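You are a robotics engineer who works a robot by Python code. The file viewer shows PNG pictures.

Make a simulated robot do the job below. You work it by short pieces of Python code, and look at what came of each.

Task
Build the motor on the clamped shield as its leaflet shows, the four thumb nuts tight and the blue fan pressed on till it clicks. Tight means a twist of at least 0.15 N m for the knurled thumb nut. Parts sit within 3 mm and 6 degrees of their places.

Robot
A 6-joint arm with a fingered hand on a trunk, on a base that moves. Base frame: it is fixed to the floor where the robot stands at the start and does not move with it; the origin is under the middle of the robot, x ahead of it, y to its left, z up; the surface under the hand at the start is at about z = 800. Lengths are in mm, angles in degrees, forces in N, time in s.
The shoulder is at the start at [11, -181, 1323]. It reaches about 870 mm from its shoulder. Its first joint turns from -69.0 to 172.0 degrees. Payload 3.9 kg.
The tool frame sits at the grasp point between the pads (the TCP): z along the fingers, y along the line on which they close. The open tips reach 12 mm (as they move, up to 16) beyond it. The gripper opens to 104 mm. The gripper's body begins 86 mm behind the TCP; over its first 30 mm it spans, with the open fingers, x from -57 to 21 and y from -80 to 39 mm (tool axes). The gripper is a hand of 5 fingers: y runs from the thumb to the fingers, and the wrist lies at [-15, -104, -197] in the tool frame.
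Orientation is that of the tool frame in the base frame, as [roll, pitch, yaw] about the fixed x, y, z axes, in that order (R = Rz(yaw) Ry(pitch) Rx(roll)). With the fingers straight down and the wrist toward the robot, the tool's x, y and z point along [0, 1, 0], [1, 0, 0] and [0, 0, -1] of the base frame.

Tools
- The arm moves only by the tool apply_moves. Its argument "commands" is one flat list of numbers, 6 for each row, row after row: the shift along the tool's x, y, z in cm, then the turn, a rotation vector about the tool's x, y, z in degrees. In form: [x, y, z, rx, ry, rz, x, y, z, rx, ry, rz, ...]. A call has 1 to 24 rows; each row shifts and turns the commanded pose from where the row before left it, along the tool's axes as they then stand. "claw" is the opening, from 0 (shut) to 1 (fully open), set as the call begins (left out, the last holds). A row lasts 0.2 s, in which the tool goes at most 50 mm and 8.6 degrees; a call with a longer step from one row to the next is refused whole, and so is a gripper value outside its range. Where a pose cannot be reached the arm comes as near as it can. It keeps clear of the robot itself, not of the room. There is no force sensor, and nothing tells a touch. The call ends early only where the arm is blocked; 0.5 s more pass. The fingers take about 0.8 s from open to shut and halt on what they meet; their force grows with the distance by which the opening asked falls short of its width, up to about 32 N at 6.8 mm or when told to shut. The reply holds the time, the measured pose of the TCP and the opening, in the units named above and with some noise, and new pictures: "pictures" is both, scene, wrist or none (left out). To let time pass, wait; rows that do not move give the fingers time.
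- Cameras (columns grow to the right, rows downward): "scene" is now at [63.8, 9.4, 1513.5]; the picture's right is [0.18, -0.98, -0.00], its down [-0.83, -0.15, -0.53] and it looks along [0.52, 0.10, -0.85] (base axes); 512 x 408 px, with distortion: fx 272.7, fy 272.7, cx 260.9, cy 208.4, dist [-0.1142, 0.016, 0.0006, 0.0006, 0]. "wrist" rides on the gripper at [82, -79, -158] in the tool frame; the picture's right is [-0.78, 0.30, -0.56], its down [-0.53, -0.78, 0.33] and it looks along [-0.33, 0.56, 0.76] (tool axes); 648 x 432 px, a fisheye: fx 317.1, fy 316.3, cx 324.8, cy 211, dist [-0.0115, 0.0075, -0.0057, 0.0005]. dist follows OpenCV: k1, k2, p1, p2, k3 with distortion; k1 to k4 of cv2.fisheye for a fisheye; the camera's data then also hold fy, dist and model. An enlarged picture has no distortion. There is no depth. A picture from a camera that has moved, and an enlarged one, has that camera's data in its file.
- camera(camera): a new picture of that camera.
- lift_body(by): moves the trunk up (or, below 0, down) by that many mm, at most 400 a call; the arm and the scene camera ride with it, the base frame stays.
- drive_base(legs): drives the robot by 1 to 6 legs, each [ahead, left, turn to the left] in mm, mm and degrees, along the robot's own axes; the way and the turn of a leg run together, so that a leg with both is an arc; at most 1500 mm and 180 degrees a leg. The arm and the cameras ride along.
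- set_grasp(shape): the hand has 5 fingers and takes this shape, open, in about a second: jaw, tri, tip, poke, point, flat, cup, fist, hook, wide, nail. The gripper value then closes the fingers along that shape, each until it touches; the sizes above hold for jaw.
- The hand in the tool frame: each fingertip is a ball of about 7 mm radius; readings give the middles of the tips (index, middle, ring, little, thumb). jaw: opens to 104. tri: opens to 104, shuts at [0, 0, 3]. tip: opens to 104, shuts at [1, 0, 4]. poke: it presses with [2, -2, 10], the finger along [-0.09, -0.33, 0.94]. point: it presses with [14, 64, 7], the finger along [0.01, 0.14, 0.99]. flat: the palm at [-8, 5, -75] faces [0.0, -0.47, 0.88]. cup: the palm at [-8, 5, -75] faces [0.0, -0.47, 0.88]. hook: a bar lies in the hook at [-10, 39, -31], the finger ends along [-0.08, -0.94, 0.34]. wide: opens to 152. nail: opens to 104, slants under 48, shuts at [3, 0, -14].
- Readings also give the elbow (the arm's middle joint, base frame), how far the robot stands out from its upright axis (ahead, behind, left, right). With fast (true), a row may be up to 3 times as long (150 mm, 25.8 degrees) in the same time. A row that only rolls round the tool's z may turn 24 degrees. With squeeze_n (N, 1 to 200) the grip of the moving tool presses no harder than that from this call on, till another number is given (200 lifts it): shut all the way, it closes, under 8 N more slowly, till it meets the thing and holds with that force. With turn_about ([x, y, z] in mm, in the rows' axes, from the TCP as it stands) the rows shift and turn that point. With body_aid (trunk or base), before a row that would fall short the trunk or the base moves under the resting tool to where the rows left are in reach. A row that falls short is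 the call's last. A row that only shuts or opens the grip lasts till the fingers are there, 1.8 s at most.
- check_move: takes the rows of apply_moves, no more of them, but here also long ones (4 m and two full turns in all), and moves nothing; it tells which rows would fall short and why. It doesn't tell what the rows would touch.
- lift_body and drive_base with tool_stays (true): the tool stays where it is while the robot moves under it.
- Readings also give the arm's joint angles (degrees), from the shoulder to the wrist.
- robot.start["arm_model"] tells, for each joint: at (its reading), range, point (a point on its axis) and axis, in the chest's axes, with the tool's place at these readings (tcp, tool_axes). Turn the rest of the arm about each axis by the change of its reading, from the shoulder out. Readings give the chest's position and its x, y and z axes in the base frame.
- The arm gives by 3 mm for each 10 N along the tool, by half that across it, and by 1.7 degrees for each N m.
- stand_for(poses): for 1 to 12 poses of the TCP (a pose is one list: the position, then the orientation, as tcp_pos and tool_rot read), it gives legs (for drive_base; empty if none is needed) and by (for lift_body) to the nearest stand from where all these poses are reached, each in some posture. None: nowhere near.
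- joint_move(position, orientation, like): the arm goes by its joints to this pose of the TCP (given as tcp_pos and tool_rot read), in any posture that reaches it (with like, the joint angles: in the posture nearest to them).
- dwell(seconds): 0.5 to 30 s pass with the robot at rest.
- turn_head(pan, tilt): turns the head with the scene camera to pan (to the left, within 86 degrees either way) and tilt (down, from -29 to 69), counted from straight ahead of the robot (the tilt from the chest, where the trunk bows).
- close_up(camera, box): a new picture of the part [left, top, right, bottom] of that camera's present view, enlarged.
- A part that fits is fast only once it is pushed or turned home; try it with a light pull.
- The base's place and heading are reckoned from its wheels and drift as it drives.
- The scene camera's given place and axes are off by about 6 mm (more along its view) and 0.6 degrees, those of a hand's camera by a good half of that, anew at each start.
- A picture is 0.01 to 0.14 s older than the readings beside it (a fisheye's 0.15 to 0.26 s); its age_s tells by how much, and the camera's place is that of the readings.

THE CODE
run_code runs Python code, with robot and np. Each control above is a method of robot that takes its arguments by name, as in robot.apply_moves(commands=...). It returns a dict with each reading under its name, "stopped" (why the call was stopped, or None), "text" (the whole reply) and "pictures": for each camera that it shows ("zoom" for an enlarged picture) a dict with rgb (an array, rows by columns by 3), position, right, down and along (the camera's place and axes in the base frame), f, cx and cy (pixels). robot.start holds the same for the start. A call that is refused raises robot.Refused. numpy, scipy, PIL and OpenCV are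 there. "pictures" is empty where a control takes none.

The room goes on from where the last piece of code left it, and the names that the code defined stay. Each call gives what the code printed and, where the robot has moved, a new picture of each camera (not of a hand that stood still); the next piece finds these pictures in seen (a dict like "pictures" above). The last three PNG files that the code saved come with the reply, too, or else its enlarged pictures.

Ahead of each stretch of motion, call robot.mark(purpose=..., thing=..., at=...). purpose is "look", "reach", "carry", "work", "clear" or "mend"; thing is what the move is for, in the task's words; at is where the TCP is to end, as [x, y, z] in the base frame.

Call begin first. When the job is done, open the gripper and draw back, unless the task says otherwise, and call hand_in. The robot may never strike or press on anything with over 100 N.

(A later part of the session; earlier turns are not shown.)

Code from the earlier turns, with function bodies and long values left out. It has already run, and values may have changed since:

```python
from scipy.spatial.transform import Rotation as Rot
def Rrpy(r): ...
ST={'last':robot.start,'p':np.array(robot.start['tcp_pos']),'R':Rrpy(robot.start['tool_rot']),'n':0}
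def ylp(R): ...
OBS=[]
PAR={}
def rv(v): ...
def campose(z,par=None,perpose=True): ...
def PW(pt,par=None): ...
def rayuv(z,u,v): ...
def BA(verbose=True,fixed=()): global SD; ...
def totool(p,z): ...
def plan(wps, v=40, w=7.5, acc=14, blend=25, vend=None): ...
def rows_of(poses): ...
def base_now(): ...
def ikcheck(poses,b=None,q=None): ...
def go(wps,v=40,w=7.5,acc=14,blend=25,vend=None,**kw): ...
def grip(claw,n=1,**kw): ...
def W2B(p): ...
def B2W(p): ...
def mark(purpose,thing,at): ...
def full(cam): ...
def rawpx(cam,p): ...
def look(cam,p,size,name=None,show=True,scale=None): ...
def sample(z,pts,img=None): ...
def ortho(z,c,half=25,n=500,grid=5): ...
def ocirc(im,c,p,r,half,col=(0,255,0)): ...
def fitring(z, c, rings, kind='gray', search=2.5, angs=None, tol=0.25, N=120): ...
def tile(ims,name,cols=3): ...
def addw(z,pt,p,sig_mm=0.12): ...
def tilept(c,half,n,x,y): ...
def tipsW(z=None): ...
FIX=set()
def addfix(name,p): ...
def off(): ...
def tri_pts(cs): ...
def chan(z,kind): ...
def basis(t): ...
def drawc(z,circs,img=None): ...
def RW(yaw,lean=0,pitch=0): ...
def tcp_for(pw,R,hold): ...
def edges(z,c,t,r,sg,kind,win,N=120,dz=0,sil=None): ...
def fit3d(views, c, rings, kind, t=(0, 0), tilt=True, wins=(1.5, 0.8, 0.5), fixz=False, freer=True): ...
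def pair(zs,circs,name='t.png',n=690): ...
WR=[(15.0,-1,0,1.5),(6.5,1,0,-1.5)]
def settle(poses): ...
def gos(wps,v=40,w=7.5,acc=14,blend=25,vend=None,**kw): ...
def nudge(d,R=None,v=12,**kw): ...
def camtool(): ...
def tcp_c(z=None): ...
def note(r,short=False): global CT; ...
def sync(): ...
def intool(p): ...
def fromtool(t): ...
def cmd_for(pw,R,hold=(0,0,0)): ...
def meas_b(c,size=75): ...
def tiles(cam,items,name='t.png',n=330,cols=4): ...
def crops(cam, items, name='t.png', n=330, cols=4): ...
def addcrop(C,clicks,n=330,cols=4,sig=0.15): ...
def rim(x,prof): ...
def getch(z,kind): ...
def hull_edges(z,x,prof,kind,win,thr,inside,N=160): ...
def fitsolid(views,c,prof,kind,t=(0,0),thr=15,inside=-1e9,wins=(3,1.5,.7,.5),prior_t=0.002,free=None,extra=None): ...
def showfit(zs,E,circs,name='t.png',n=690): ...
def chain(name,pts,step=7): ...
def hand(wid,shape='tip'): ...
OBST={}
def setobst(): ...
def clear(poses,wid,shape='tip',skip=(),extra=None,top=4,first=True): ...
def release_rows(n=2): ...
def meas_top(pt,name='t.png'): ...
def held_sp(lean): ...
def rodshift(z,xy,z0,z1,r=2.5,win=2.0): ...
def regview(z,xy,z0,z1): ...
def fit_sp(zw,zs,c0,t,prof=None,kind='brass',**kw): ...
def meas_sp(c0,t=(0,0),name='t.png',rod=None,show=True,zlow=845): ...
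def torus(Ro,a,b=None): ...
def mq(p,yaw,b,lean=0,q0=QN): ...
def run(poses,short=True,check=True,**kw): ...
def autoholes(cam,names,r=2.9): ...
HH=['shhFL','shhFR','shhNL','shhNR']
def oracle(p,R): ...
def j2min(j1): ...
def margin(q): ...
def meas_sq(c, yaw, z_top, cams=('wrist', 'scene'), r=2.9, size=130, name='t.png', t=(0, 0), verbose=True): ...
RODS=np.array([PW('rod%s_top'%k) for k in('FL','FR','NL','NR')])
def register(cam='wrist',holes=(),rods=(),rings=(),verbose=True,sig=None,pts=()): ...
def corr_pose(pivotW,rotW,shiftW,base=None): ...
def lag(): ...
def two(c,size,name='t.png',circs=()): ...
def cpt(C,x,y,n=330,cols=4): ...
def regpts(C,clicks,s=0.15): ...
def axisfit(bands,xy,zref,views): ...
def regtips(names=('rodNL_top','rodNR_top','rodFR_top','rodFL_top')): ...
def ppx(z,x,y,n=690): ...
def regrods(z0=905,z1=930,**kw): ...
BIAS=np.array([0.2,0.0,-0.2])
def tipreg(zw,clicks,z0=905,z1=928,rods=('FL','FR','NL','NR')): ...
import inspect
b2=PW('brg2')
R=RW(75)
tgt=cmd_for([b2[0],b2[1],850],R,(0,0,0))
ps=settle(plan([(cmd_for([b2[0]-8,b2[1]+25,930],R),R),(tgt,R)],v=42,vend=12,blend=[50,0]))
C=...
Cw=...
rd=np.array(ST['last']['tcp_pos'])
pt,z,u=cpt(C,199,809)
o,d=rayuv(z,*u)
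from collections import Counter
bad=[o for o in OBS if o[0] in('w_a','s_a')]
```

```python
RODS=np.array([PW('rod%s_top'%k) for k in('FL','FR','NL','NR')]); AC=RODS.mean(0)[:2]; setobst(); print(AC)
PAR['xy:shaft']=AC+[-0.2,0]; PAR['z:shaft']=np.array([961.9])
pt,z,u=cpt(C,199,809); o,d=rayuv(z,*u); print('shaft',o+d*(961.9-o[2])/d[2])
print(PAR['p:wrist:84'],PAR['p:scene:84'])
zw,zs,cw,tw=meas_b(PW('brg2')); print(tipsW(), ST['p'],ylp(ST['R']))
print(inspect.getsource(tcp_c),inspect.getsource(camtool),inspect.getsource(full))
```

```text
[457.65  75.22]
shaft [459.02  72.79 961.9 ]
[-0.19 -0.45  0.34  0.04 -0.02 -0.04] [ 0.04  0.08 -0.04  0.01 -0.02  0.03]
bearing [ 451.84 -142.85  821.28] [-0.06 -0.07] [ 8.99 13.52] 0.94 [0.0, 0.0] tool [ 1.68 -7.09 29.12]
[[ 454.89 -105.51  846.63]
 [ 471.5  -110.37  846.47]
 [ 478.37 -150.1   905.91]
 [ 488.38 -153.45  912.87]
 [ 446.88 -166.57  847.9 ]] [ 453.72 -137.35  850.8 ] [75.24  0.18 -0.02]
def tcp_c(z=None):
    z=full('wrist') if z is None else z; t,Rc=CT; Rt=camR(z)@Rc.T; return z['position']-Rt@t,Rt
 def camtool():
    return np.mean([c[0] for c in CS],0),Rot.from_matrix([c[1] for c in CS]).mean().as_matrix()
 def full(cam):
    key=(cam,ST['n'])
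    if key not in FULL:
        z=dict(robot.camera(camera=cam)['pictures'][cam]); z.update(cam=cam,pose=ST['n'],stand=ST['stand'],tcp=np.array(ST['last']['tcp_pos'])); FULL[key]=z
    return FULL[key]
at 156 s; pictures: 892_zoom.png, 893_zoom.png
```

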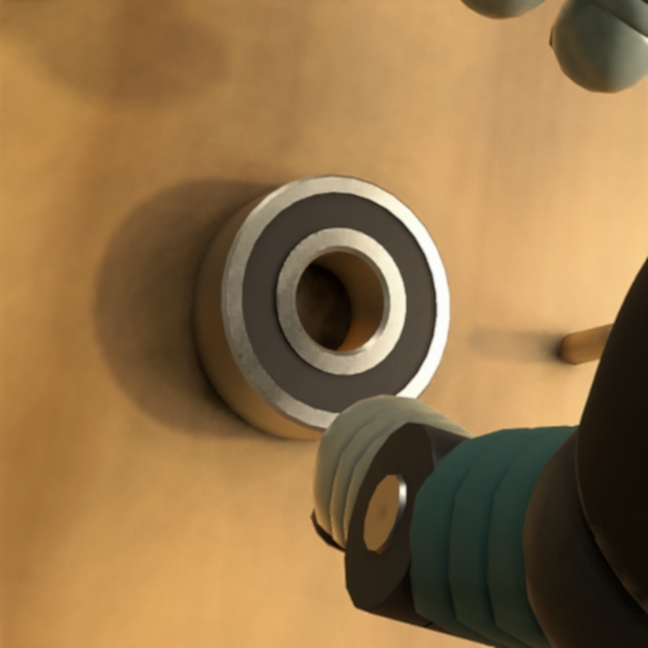

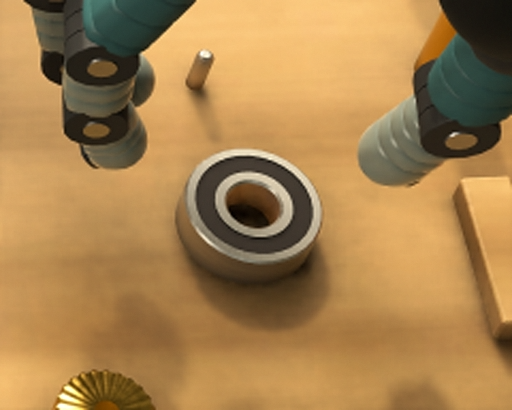

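```python
R=RW(75); tgt=cmd_for(cw,R,(-0.6,-0.6,1.2)); print(tgt)
ps=plan([(tgt+[0,0,12],R),(tgt,R)],v=14,acc=8,vend=5,blend=[6,0])
clear(ps,45,'tri',skip=('board',))
run(ps)
grip(0,squeeze_n=7)
zw,zs,cw,tw=meas_b(cw); print(ST['last']['fingertips']); pair([zw,zs],[(cw,16,tw),(cw,6,tw)])
```

```text
[ 450.12 -142.84  822.68]
clear [('brg2', (6.0, 'thumb', 0.8)), ('n3', (36.9, 'thumb', 0.8)), ('sp7', (38.3, 'thumb', 0.8)), ('n1', (42.9, 'index', 0.8))]
n 85 t 157.9 tcp [ 450.52 -145.11  822.33] ylp [74.64  0.11 -0.1 ] err [ 0.39 -2.27 -0.35] rd [-0.92 -2.26 -1.58] [ 0.12  0.08 -0.23] w 45.6 i [7.7, 30.3, 4.2] t [0.0, -30.8, 2.9] stop None
n 86 t 159.1 tcp [ 450.28 -145.21  822.4 ] ylp [74.64  0.12 -0.09] err [ 0.16 -2.37 -0.27] rd [-1.12 -2.36 -1.38] [ 0.12  0.09 -0.23] w 26.2 i [9.1, 18.0, 4.5] t [-0.4, -23.3, 2.8] stop None
bearing [ 450.87 -145.16  822.25] [1.67 4.5 ] [ 8.73 13.42] 0.48 [0.59, 0.59] tool [ 0.32 -0.78  0.15]
[[9.1, 18.0, 4.5], [-9.2, 20.3, 4.1], [-26.1, -6.9, -55.2], [-36.6, -7.6, -62.2], [-0.4, -23.3, 2.8]]
at 159 s; pictures: scene, wrist, t.png
```

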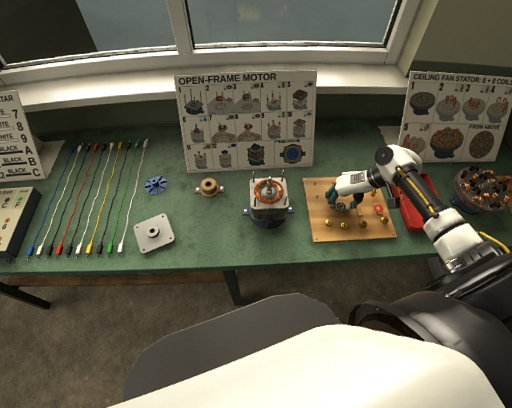

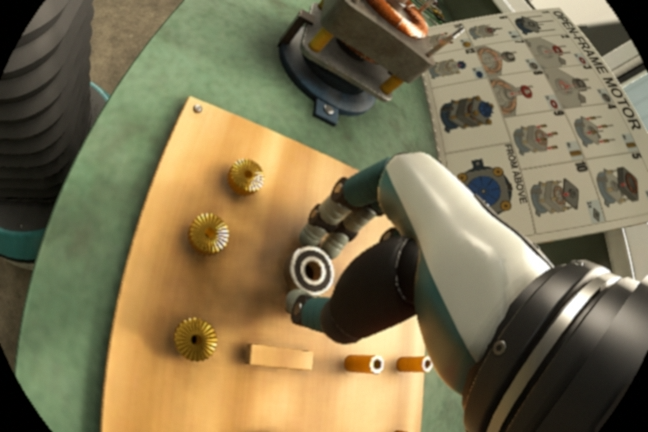

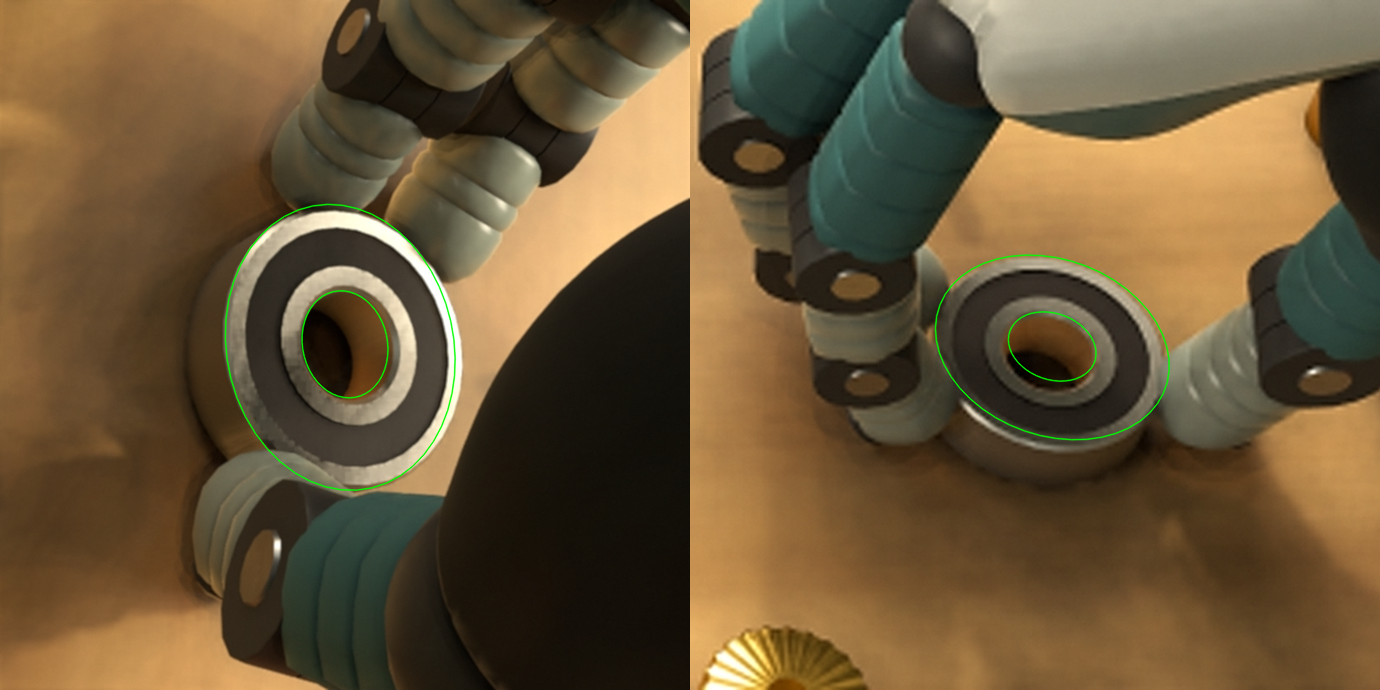

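```python
ST['p']=ST['p']+[-0.3,-1.4,-0.3]
R=RW(75); sh=PW('shaft'); HB=np.array([0,-0.8,0.8])
tgt=cmd_for(sh+[0,0,19],R,HB)
mark('carry','bearing',cmd_for([*AC,919.5],R,HB))
p0=ST['p']
ps=settle(plan([(p0+[0,0,45],R),(np.r_[tgt[0]-2,-45,975],R),(tgt+[0,-25,14],R),(tgt,R)],v=42,acc=10,vend=9,blend=[25,45,14,0]))
ex=np.array([[HB[0]+10*np.cos(a),HB[1]+10*np.sin(a),6,6] for a in np.arange(8)*np.pi/4])
print(ikcheck(ps),len(ps)); clear(ps[2:],28,'tri',skip=('brg2',),extra=ex,first=False)
run(ps); OBST.pop('brg2')
register('scene',HH,[(k,905,930) for k in('FR','NL','NR')],verbose=False)
register('wrist',HH,[(k,905,930) for k in('NL','NR','FL','FR')],sig=[1.2,1.2,1.2,.15,.15,.15])
zw,zs,cw,tw=meas_b(fromtool(HB)); pair([zw,zs],[(cw,16,tw),(cw,6,tw),(sh,3.5,(0,0),(255,0,0)),(np.r_[AC,944],6,(0,0),(255,0,0))])
```

```text
{'margin': np.float64(13.9), 'sing': 58, 'err': np.float64(0.0), 'dq': np.float64(8.2), 'q': array([  17.,   17.,    0.,  113.,   49., -101.,  -36.])} 14
clear [('shaft', (8.1, 'held', 0.96)), ('rodFL', (41.9, 'middle', 0.96)), ('rodFR', (42.7, 'middle', 0.68)), ('rodNR', (46.1, 'thumb', 0.96))]
n 87 t 162.8 tcp [458.54  74.53 980.82] ylp [74.55 -0.18  0.35] err [ 1.67 -0.73 -1.08] rd [ 1.23 -0.15 -1.7 ] [-0.39 -0.08 -0.31] w 27.7 i [9.1, 18.0, 4.5] t [0.0, -22.7, 1.6] stop None
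reg scene [ 0.07  0.04  0.05  0.02 -0.02  0.01] res [-0.02 -0.08 -0.15  0.07  0.05 -0.08 -0.27 -0.03  0.6  -0.37 -0.34]
   shhFL [ 1.37 -0.57  0.  ] [2.73] 1.0 True
   shhFR [ 1.24 -0.66  0.  ] [2.77] 1.0 True
   shhNL [ 1.16 -0.26  0.  ] [2.8] 1.0 True
   shhNR [ 1.02 -0.44  0.  ] [2.82] 1.0 True
   NL 905 0.85 15.8 True
   NR 905 0.9 11.9 True
   FL 905 0.45 2.2 False
   FR 905 1.2 218.6 True
reg wrist [-0.33  1.03 -0.3  -0.   -0.01  0.15] res [-0.02 -0.2  -0.13 -0.08  0.08  0.18  0.03  0.13  0.08 -0.34  0.38]
bearing [459.03  76.07 980.12] [-1.62  2.62] [ 8.98 13.54] 0.6 [0.26, 0.26] tool [0.31 0.75 0.69]
at 163 s; pictures: scene, wrist, t.png
```

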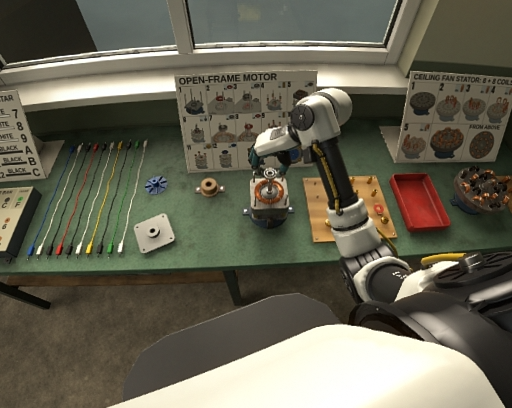

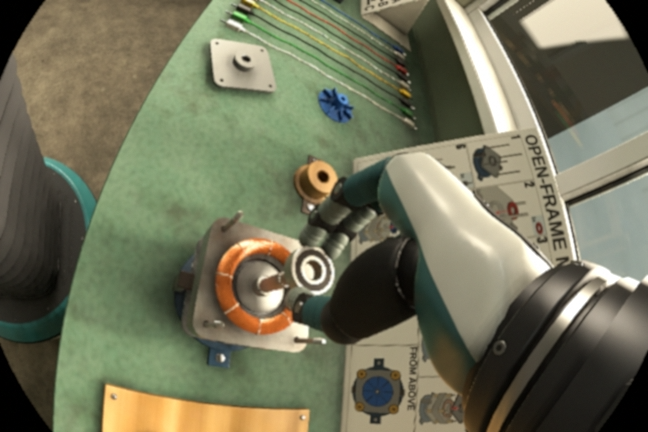

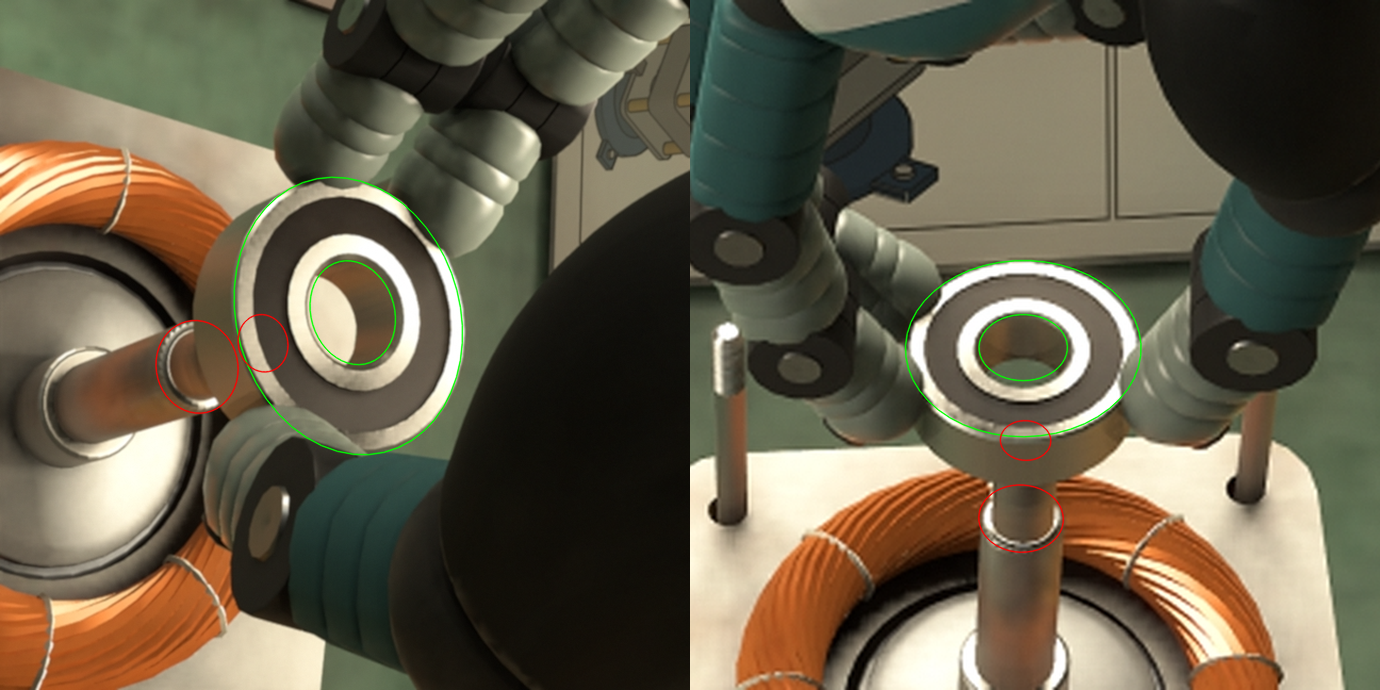

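```python
for v in ([zw],[zs]):
    print(fit3d(v,cw,[(8.98,-1),(13.53,1)],'gray',t=tw,freer=False))
    print(fit3d(v,cw,[(8.98,-1),(13.53,1)],'gray',t=tw,fixz=True))
print(fit3d([zw,zs],cw,[(8.98,-1),(13.53,1)],'gray',t=tw,freer=False))
axisfit([(916,928,6),(928,941,6)],AC,930,[zw,zs])
```

```text
(array([459.01,  76.05, 980.62]), array([-0.86,  0.67]), array([ 9.  , 13.52]), 0.95)
(array([459.3 ,  76.22, 980.12]), array([-0.89,  0.65]), array([ 9.04, 13.55]), 0.95)
(array([458.98,  75.96, 979.77]), array([-0.59,  0.32]), array([ 8.99, 13.52]), 0.97)
(array([458.69,  75.99, 980.12]), array([-0.71,  0.31]), array([ 9.  , 13.51]), 0.97)
(array([459.04,  76.07, 980.11]), array([-1.63,  2.49]), array([ 8.98, 13.53]), 0.6)
   wrist 916 6 -0.0 67.3
   wrist 928 6 -0.0 39.8
   scene 916 6 0.3 62.7
   scene 928 6 0.3 75.7
axis at 930 [457.2   74.97] tilt [0. 0.] res [ 0.  0. -0. -0.]
at 163 s; pictures: none, as the robot has not moved
```

```python
p,R=corr_pose(np.array([459,76,975.]),[0.7,-0.5,0],[-1.75,-1.0,0])
ps=settle(plan([(p+[0,0,-6],R),(p+[0,0,-32],R)],v=9,acc=5,vend=4,blend=[2,0]))
run(ps)
def regboth(z0=905,z1=930,rw=('NL','NR','FR'),rs=('FR','NL','NR')):
    register('scene',HH,[(k,z0,z1) for k in rs],verbose=False)
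    register('wrist',HH,[(k,z0,z1) for k in rw],sig=[1.2,1.2,1.2,.15,.15,.15],verbose=False)
regboth()
def mb(c):
    zw=look('wrist',c,75,show=False);zs=look('scene',c,90,show=False); out=[]
    for z in(zw,zs):
        c1=fitring(z,c,[(8.98,-1),(13.53,1)],'gray',search=3)[0]
        a=fit3d([z],c1,[(8.98,-1),(13.53,1)],'gray',fixz=True); out.append(a); print(z['cam'],a)
    c,e=tri_pts([(campose(z)[0],a[0]) for z,a in zip((zw,zs),out)]); t=np.mean([a[1] for a in out],0); print('c',c,e,'t',t,'tool',intool(c))
    pair([zw,zs],[(c,16,t),(c,6,t),(PW('shaft'),3.5,(0,0),(255,0,0))]); return zw,zs,c,t
zw,zs,cw,tw=mb(fromtool([0.3,0,0.7]))
```

```text
n 88 t 164.4 tcp [455.59  74.44 949.58] ylp [74.75 -0.48 -0.69] err [ 0.52  0.26 -0.31] rd [-0.17 -0.68 -0.69] [-0.16 -0.14 -0.11] w 27.7 i [9.1, 18.0, 4.5] t [0.0, -22.7, 1.6] stop None
reg scene [ 0.09  0.17  0.01  0.02 -0.01  0.01] res [-0.05 -0.07 -0.06 -0.    0.15 -0.01 -0.1  -0.01  0.    0.07]
reg wrist [ 0.46  0.18 -0.14 -0.02 -0.01  0.  ] res [ 0.01  0.13 -0.13 -0.    0.07  0.01  0.1  -0.11  0.05 -0.28  0.25]
wrist (array([457.3 ,  75.34, 948.88]), array([-0.02, -0.25]), array([ 9.05, 13.55]), 0.77)
scene (array([456.98,  75.29, 948.88]), array([ 0.06, -0.43]), array([ 8.98, 13.52]), 0.8)
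c [457.21  75.31 948.78] [0.13, 0.13] t [ 0.02 -0.34] tool [-0.95  0.39  0.81]
at 164 s; pictures: scene, wrist, t.png
```

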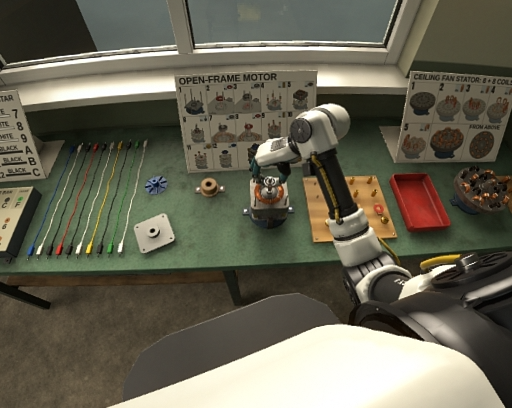

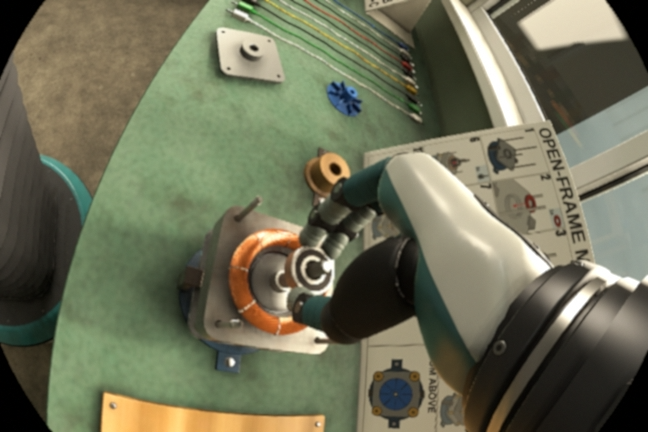

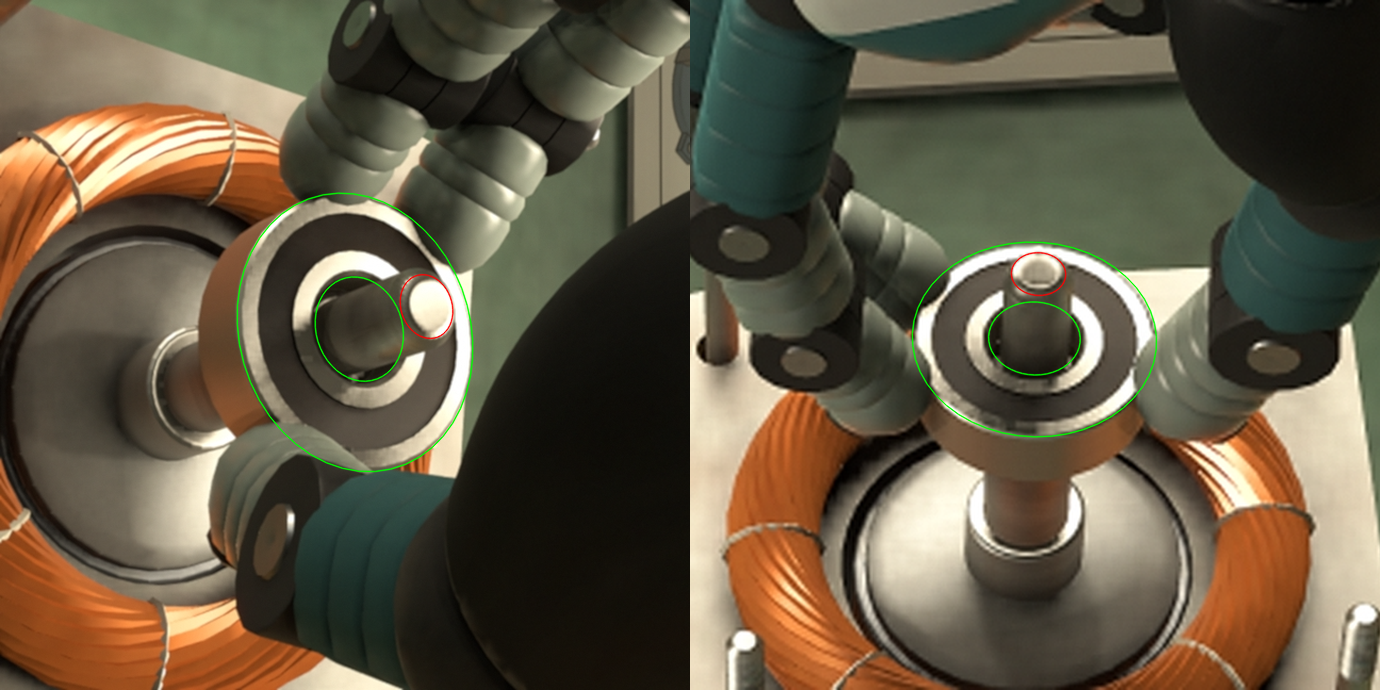

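```python
p=ST['p']+[0.3,0,-30.4]
run(settle(plan([(p,None)],v=10,acc=6,vend=3)))
regboth()
zw,zs,cw,tw=mb(np.r_[AC,919.2])
```

```text
n 89 t 166.2 tcp [456.62  72.86 920.41] ylp [74.69 -0.54 -0.71] err [ 1.25 -1.32  0.92] rd [0.73 0.82 1.91] [-0.16 -0.21 -0.17] w 27.7 i [9.1, 18.0, 4.5] t [0.0, -22.7, 1.6] stop None
reg scene [ 0.07  0.21  0.    0.02 -0.01  0.  ] res [ 0.1  -0.04  0.05 -0.15  0.14 -0.13 -0.1   0.16  0.55 -0.29]
reg wrist [-0.63  2.26 -0.28 -0.02 -0.02  0.05] res [-0.05 -0.1  -0.08 -0.19  0.01  0.24  0.07  0.04  0.04  0.07]
wrist (array([458.07,  76.14, 919.2 ]), array([-0.32,  0.05]), array([ 9.12, 13.66]), 0.61)
scene (array([457.95,  75.17, 919.2 ]), array([ 0.02, -0.11]), array([ 9.01, 13.56]), 0.69)
c [456.64  75.38 921.24] [0.15, 0.15] t [-0.15 -0.03] tool [ 1.02  1.58 -0.82]
at 166 s; pictures: scene, wrist, t.png
```

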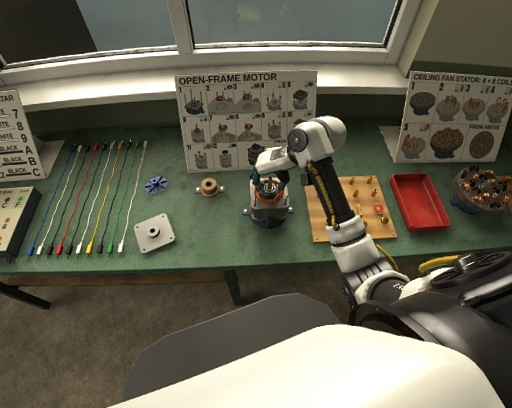

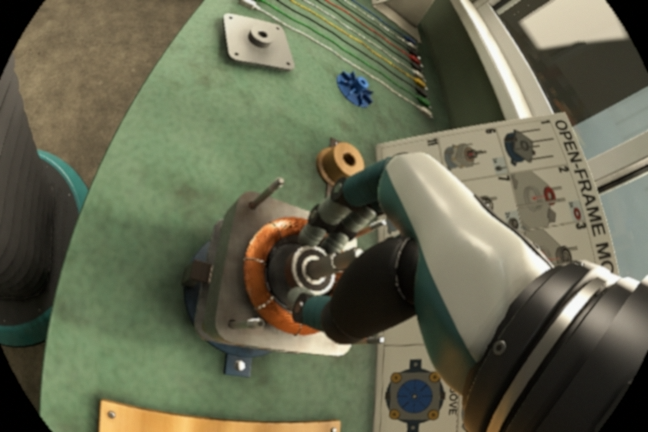

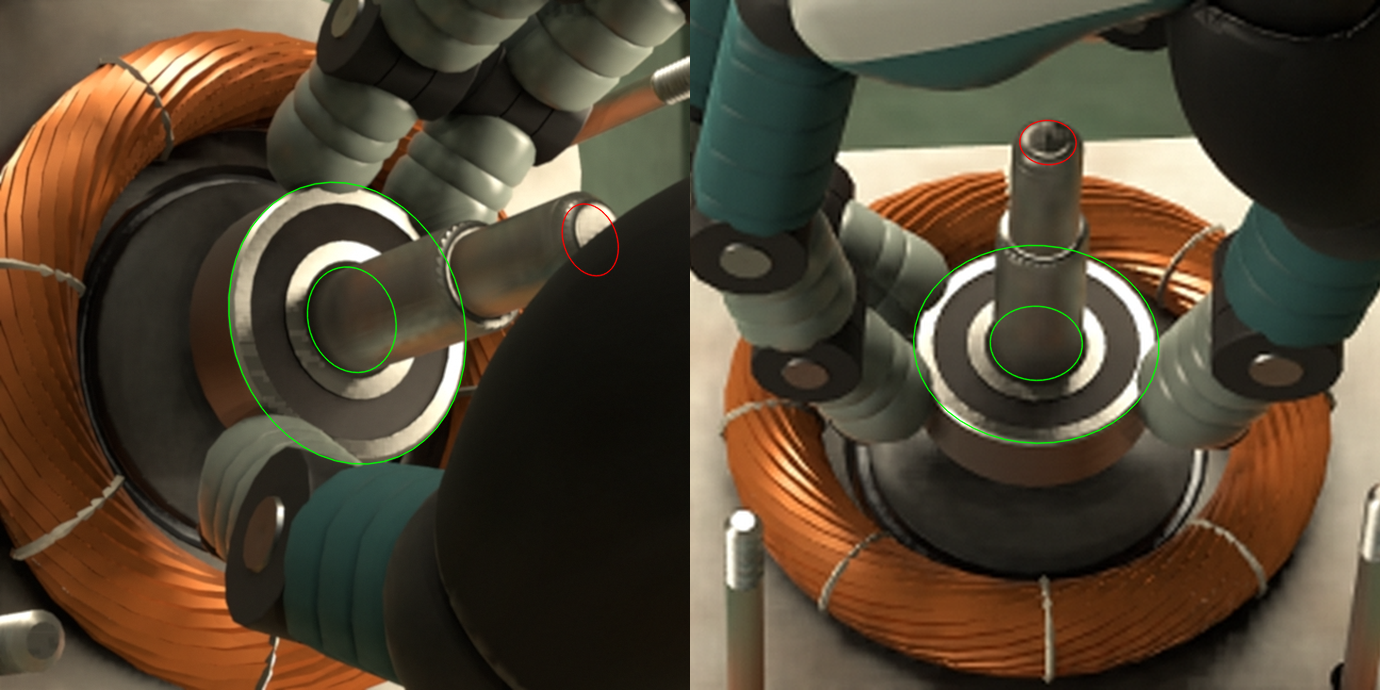

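```python
p0=ST['p'].copy(); mark('clear','bearing',p0+[0,0,66])
grip(0.35)
OBST['brgU']=(*AC,16,920)
w2=PW('w2'); R=RW(82); tgt=cmd_for([w2[0],w2[1],846],R)
ps=settle(plan([(p0+[0,0,78],None),(np.r_[tgt[0]+6,-120,965],RW(80)),(tgt+[0,0,28],R),(tgt,R)],v=45,acc=12,vend=11,blend=[14,70,25,0]))
print(ikcheck(ps),len(ps)); clear(ps,35,'tri',skip=('brgU','winding','stack'),first=False)
k=[i for i,(p,_) in enumerate(ps) if p[2]>985][0]+1; print(k)
mark('reach','red washer',cmd_for([w2[0],w2[1],822.6],R))
run(ps,claw=0.40)
zw=look('wrist',w2,75,show=False);zs=look('scene',w2,90,show=False)
a=fit3d([zw],w2+[0,0,0.75],WR,'red',tilt=False,fixz=True,wins=(2.5,1.2,.6)); print(a,intool(a[0]-[0,0,.75])); b_=fit3d([zs],w2+[0,0,0.75],WR,'red',tilt=False,fixz=True,wins=(2.5,1.2,.6)); print(b_)
pair([zw,zs],[(a[0],15),(a[0],6.5)])
zs2=look('scene',np.r_[AC,925],90,show=False); c1=fit3d([zs2],np.r_[AC,919.5],[(8.98,-1),(13.53,1)],'gray',fixz=True); print('upper bearing',c1); axisfit([(926,941,6)],AC,930,[zs2]); pair([zs2],[(np.r_[AC,919.5],16)],'u.png')
```

```text
n 90 t 167.6 tcp [455.62  74.58 918.55] ylp [74.67 -0.47 -0.67] err [ 0.25  0.39 -0.95] rd [ 0.83  0.92 -0.69] [-0.18 -0.13 -0.19] w 35.5 i [8.8, 22.4, 3.1] t [-0.1, -23.9, 1.8] stop None
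{'margin': np.float64(14.7), 'sing': 39, 'err': np.float64(0.0), 'dq': np.float64(11.5), 'q': array([  1.,  58.,   0.,  69.,  97., -77., -89.])} 16
clear [('shaft', (10.6, 'index', 0.06)), ('rodFL', (12.8, 'middle', 0.0)), ('w2', (15.3, 'index', 0.98)), ('rodNR', (18.8, 'thumb', 0.0))]
3
n 91 t 171.3 tcp [ 434.51 -259.26  846.56] ylp [81.35 -0.17  0.02] err [-2.16  1.37  0.36] rd [-2.07  1.53  0.5 ] [-0.05 -0.17 -0.52] w 40.8 i [9.4, 28.5, 3.6] t [0.8, -28.7, 3.3] stop None
(array([ 438.22, -259.84,  820.84]), array([ 0.  , -0.01]), array([15.25,  6.59]), 0.88) [-2.42 -0.89 26.48]
(array([ 437.85, -260.21,  820.84]), array([-0.01, -0.01]), array([15.25,  6.61]), 0.87)
upper bearing (array([457.47,  75.06, 919.5 ]), array([-0.06, -0.26]), array([ 9.03, 13.52]), 0.81)
   scene 926 6 0.45 8.5
axis at 930 [457.6   74.77] tilt [ 0. -0.] res [-0.]
at 171 s; pictures: scene, wrist, t.png, u.png
```

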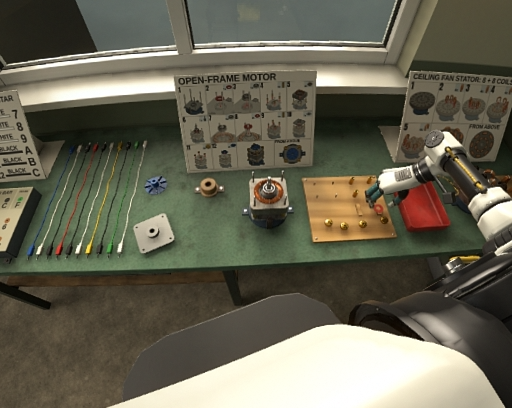

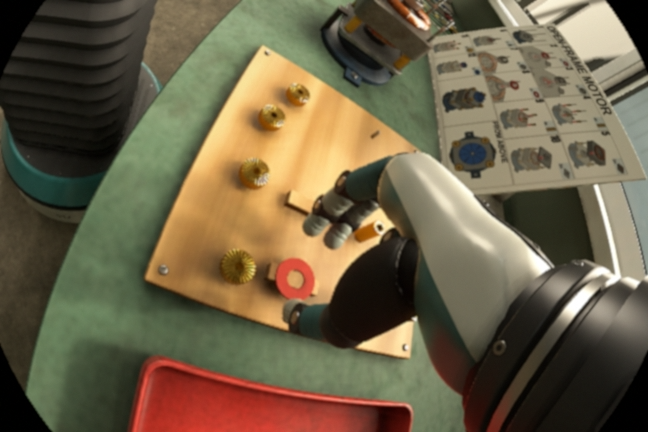

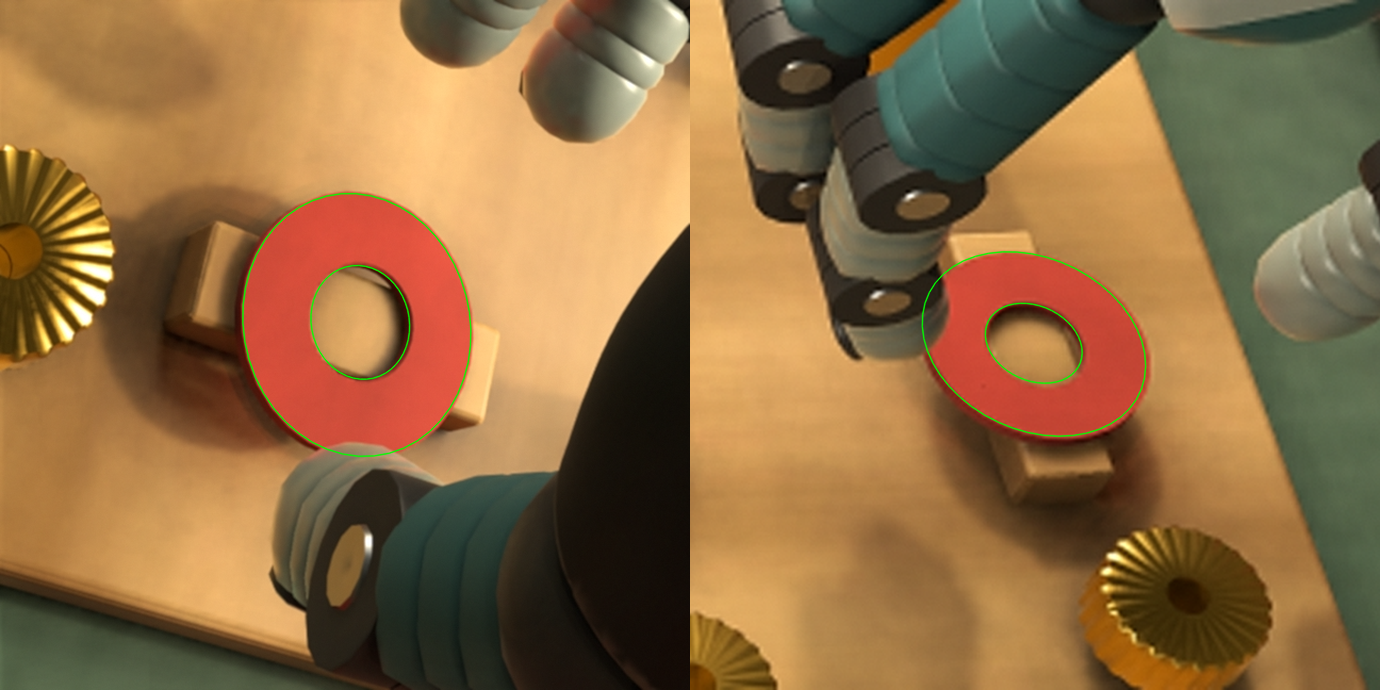

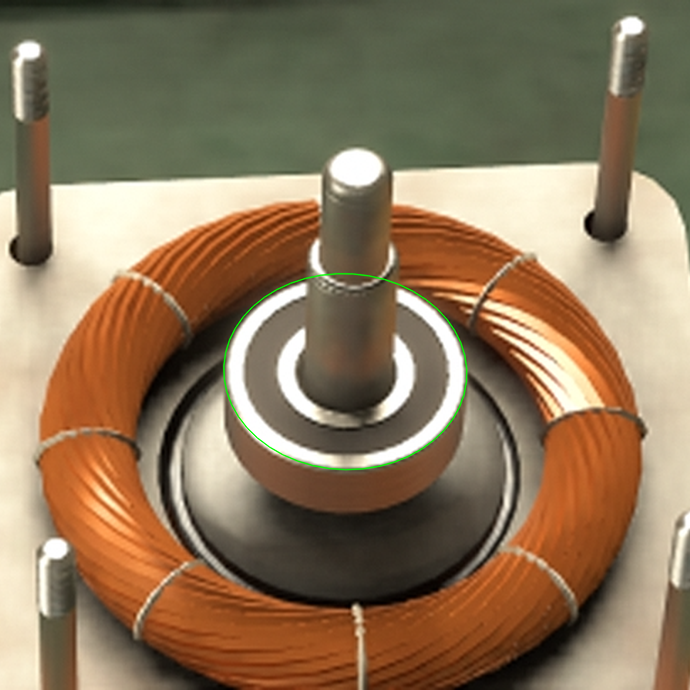

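```python
def errv(): return 0.5*((ST['pm']-ST['p'])+(np.array(ST['last']['tcp_pos'])-ST['p']))
d=ST['Rm']@(intool(a[0]-[0,0,.75])-np.array([0,-0.4,2.8]))+0.35*errv(); print(d)
tgt=ST['p']+d
run(settle(plan([(tgt+[0,0,10],None),(tgt,None)],v=12,acc=8,vend=5,blend=[5,0])))
def mw(c,tilt=False,fixz=True,show=True,rings=None):
    zw=look('wrist',c,75,show=False);zs=look('scene',c,90,show=False); out=[]
    for z in(zw,zs):
        a=fit3d([z],c,rings or WR,'red',tilt=tilt,fixz=fixz,wins=(3,1.5,.8,.5)); out.append(a); print(z['cam'],a,'tool',intool(a[0]))
    c,e=tri_pts([(campose(z)[0],a[0]) for z,a in zip((zw,zs),out)]); t=np.mean([a[1] for a in out],0); print('c',c,e,'t',t,'tool',intool(c))
    pair([zw,zs],[(c,15,t),(c,6.5,t),(PW('shaft'),3.5,(0,0),(0,0,255))]); return zw,zs,c,t
zw,zs,cw,tw=mw(w2+[0,0,.75])
```

```text
[  1.65  -0.36 -23.52]
n 92 t 172.6 tcp [ 438.1  -261.9   822.57] ylp [81.27 -0.22  0.06] err [-0.22 -0.91 -0.11] rd [-1.12 -1.01 -0.38] [-0.09 -0.21 -0.6 ] w 40.8 i [9.4, 28.5, 3.6] t [0.8, -28.7, 3.3] stop None
wrist (array([ 438.8 , -261.09,  820.84]), array([ 0.  , -0.01]), array([15.19,  6.6 ]), 0.95) tool [0.68 0.02 1.73]
scene (array([ 437.93, -260.28,  820.84]), array([-0.01, -0.02]), array([15.23,  6.66]), 0.88) tool [1.67 0.69 1.73]
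c [ 438.86 -260.84  819.98] [0.36, 0.36] t [-0.   -0.01] tool [0.67 0.27 2.59]
at 173 s; pictures: scene, wrist, t.png
```

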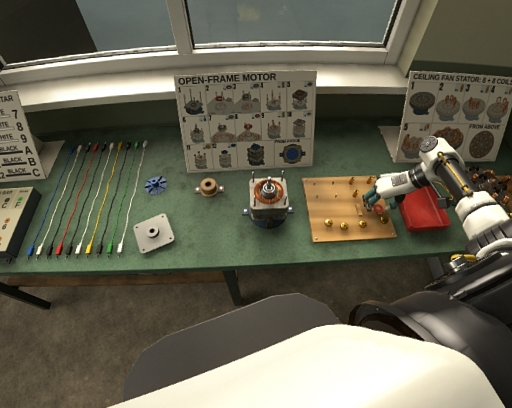

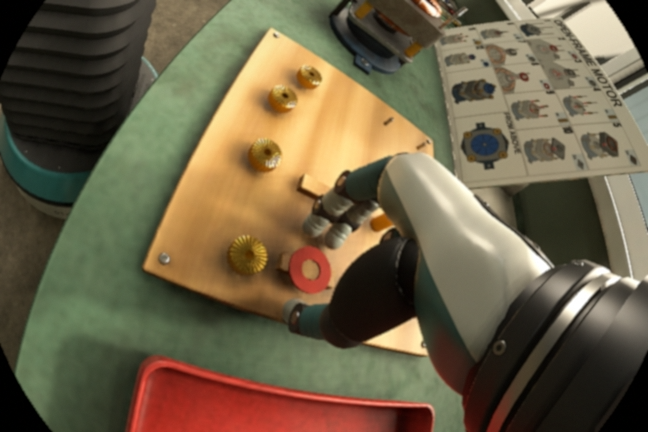

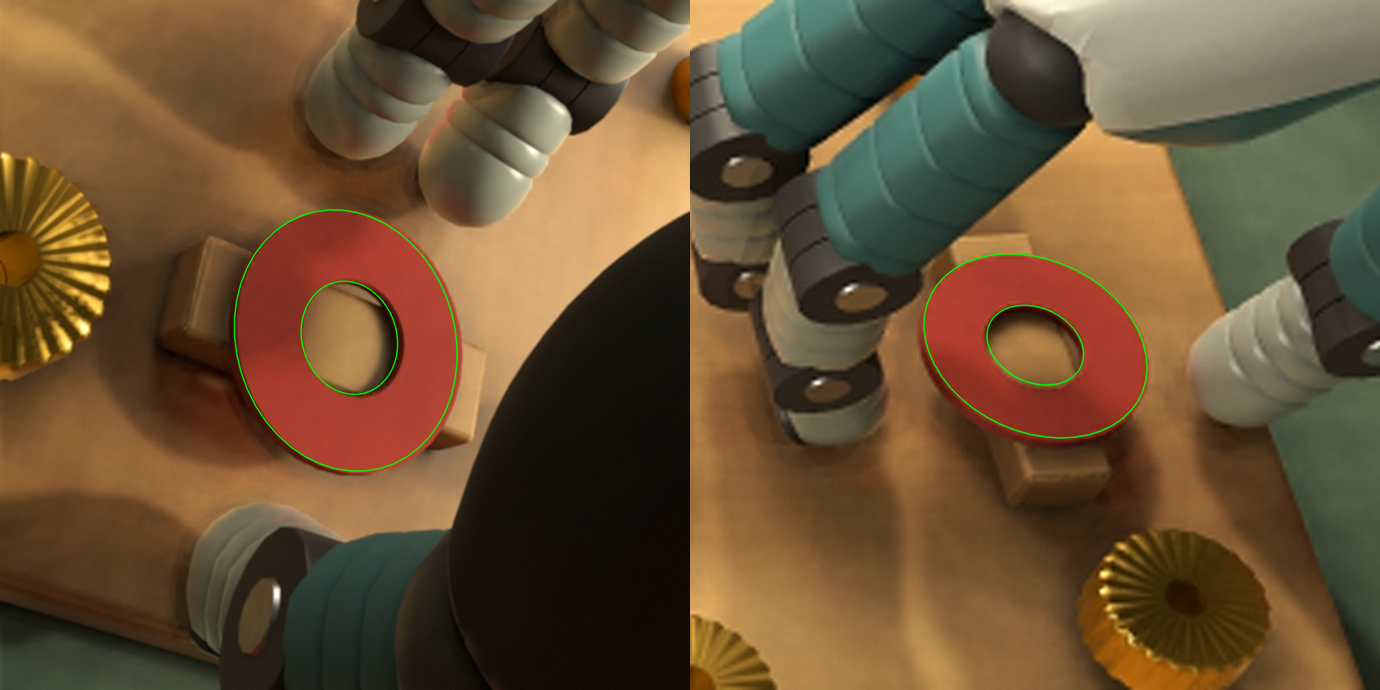

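```python
grip(0,squeeze_n=5); print(ST['last']['fingertips'])
zw,zs,cw,tw=mw(w2+[0,0,.75],tilt=True)
```

```text
n 93 t 173.6 tcp [ 437.81 -262.02  822.84] ylp [81.28 -0.24  0.1 ] err [-0.51 -1.03  0.16] rd [-1.32 -1.11 -0.08] [-0.14 -0.22 -0.59] w 22.1 i [9.0, 17.3, 4.4] t [0.3, -22.8, 2.8] stop None
[[9.0, 17.3, 4.4], [-7.1, 18.1, 4.7], [-25.6, -6.7, -54.5], [-36.3, -7.3, -62.1], [0.3, -22.8, 2.8]]
wrist (array([ 439.4 , -261.35,  820.84]), array([-0.36, -0.31]), array([15.29,  6.59]), 0.82) tool [-0.2   0.02  2.  ]
scene (array([ 437.97, -261.76,  820.84]), array([-1. , -1.4]), array([15.04,  6.56]), 0.71) tool [ 1.15 -0.6   1.99]
c [ 438.45 -261.67  821.26] [0.63, 0.63] t [-0.68 -0.85] tool [ 0.69 -0.44  1.57]
at 174 s; pictures: scene, wrist, t.png
```

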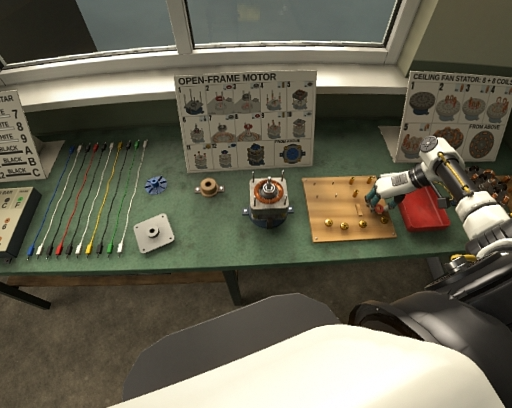

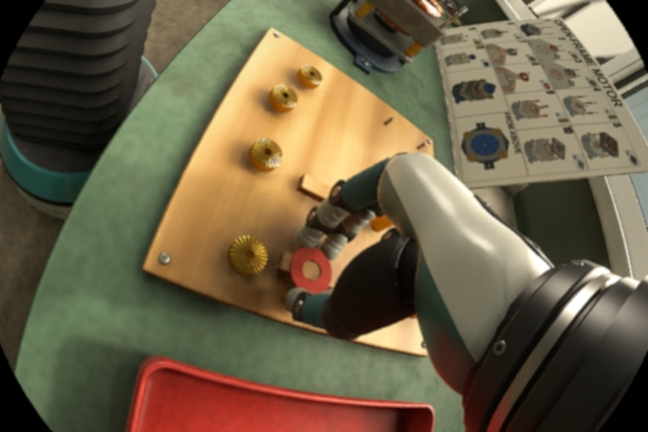

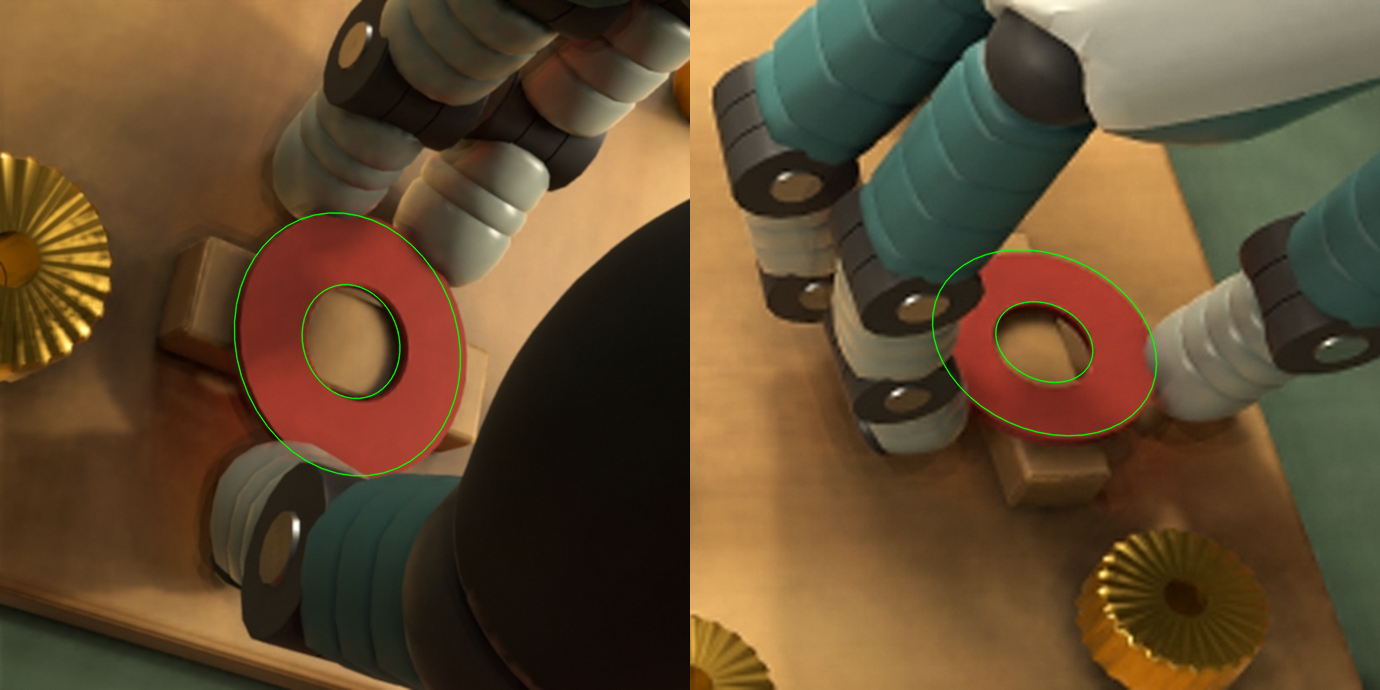

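```python
R=RW(75); sh=PW('shaft'); HW=np.array([0,-0.5,2.0])
tgt=cmd_for(sh+[-0.2,-0.2,9],R,HW)
mark('carry','red washer',cmd_for([*AC,921.3],R,HW))
p0=ST['p']
ps=settle(plan([(p0+[0,0,45],None),(np.r_[tgt[0]-6,-80,965],RW(78)),(tgt+[0,-25,16],R),(tgt,R)],v=42,acc=9,vend=9,blend=[25,60,14,0]))
ex=np.array([[HW[0]+14*np.cos(a),HW[1]+14*np.sin(a),3,1.5] for a in np.arange(16)*np.pi/8])
print(ikcheck(ps),len(ps)); clear(ps[2:],26,'tri',skip=('w2',),extra=ex,first=False)
run(ps); OBST.pop('w2')
regboth()
zw,zs,cw,tw=mw(fromtool(HW),tilt=True)
```

```text
{'margin': np.float64(15.0), 'sing': 46, 'err': np.float64(0.0), 'dq': np.float64(9.7), 'q': array([  17.,   17.,    0.,  113.,   48., -100.,  -37.])} 16
clear [('shaft', (6.8, 'index', 0.94)), ('rodFL', (36.4, 'middle', 0.99)), ('rodFR', (39.1, 'middle', 0.79)), ('rodNR', (40.2, 'thumb', 0.97))]
n 94 t 177.2 tcp [455.25  74.44 972.53] ylp [74.7  -0.29  0.24] err [-1.34 -0.32 -0.57] rd [ 0.11  0.84 -0.3 ] [-0.3  -0.22 -0.17] w 21.5 i [9.0, 17.3, 4.4] t [-0.2, -21.0, 3.1] stop None
reg scene [ 0.03  0.05  0.06  0.02 -0.01  0.  ] res [-0.06 -0.08 -0.19  0.02  0.03 -0.03 -0.24 -0.04 -0.17 -0.02]
reg wrist [ 0.72  1.1   0.18  0.06 -0.04  0.02] res [ 0.08 -0.21 -0.12  0.    0.11  0.09  0.11  0.13  0.09 -0.4   0.4 ]
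wrist (array([457.7 ,  76.09, 970.53]), array([-0.5 , -1.38]), array([15.3 ,  6.75]), 0.8) tool [-1.54  1.38  2.  ]
scene (array([457.36,  75.56, 970.53]), array([-1.16, -2.81]), array([15.04,  6.49]), 0.81) tool [-1.35  0.77  2.  ]
c [456.99  75.71 971.33] [0.23, 0.23] t [-0.83 -2.1 ] tool [-0.96  0.82  1.2 ]
at 177 s; pictures: scene, wrist, t.png
```

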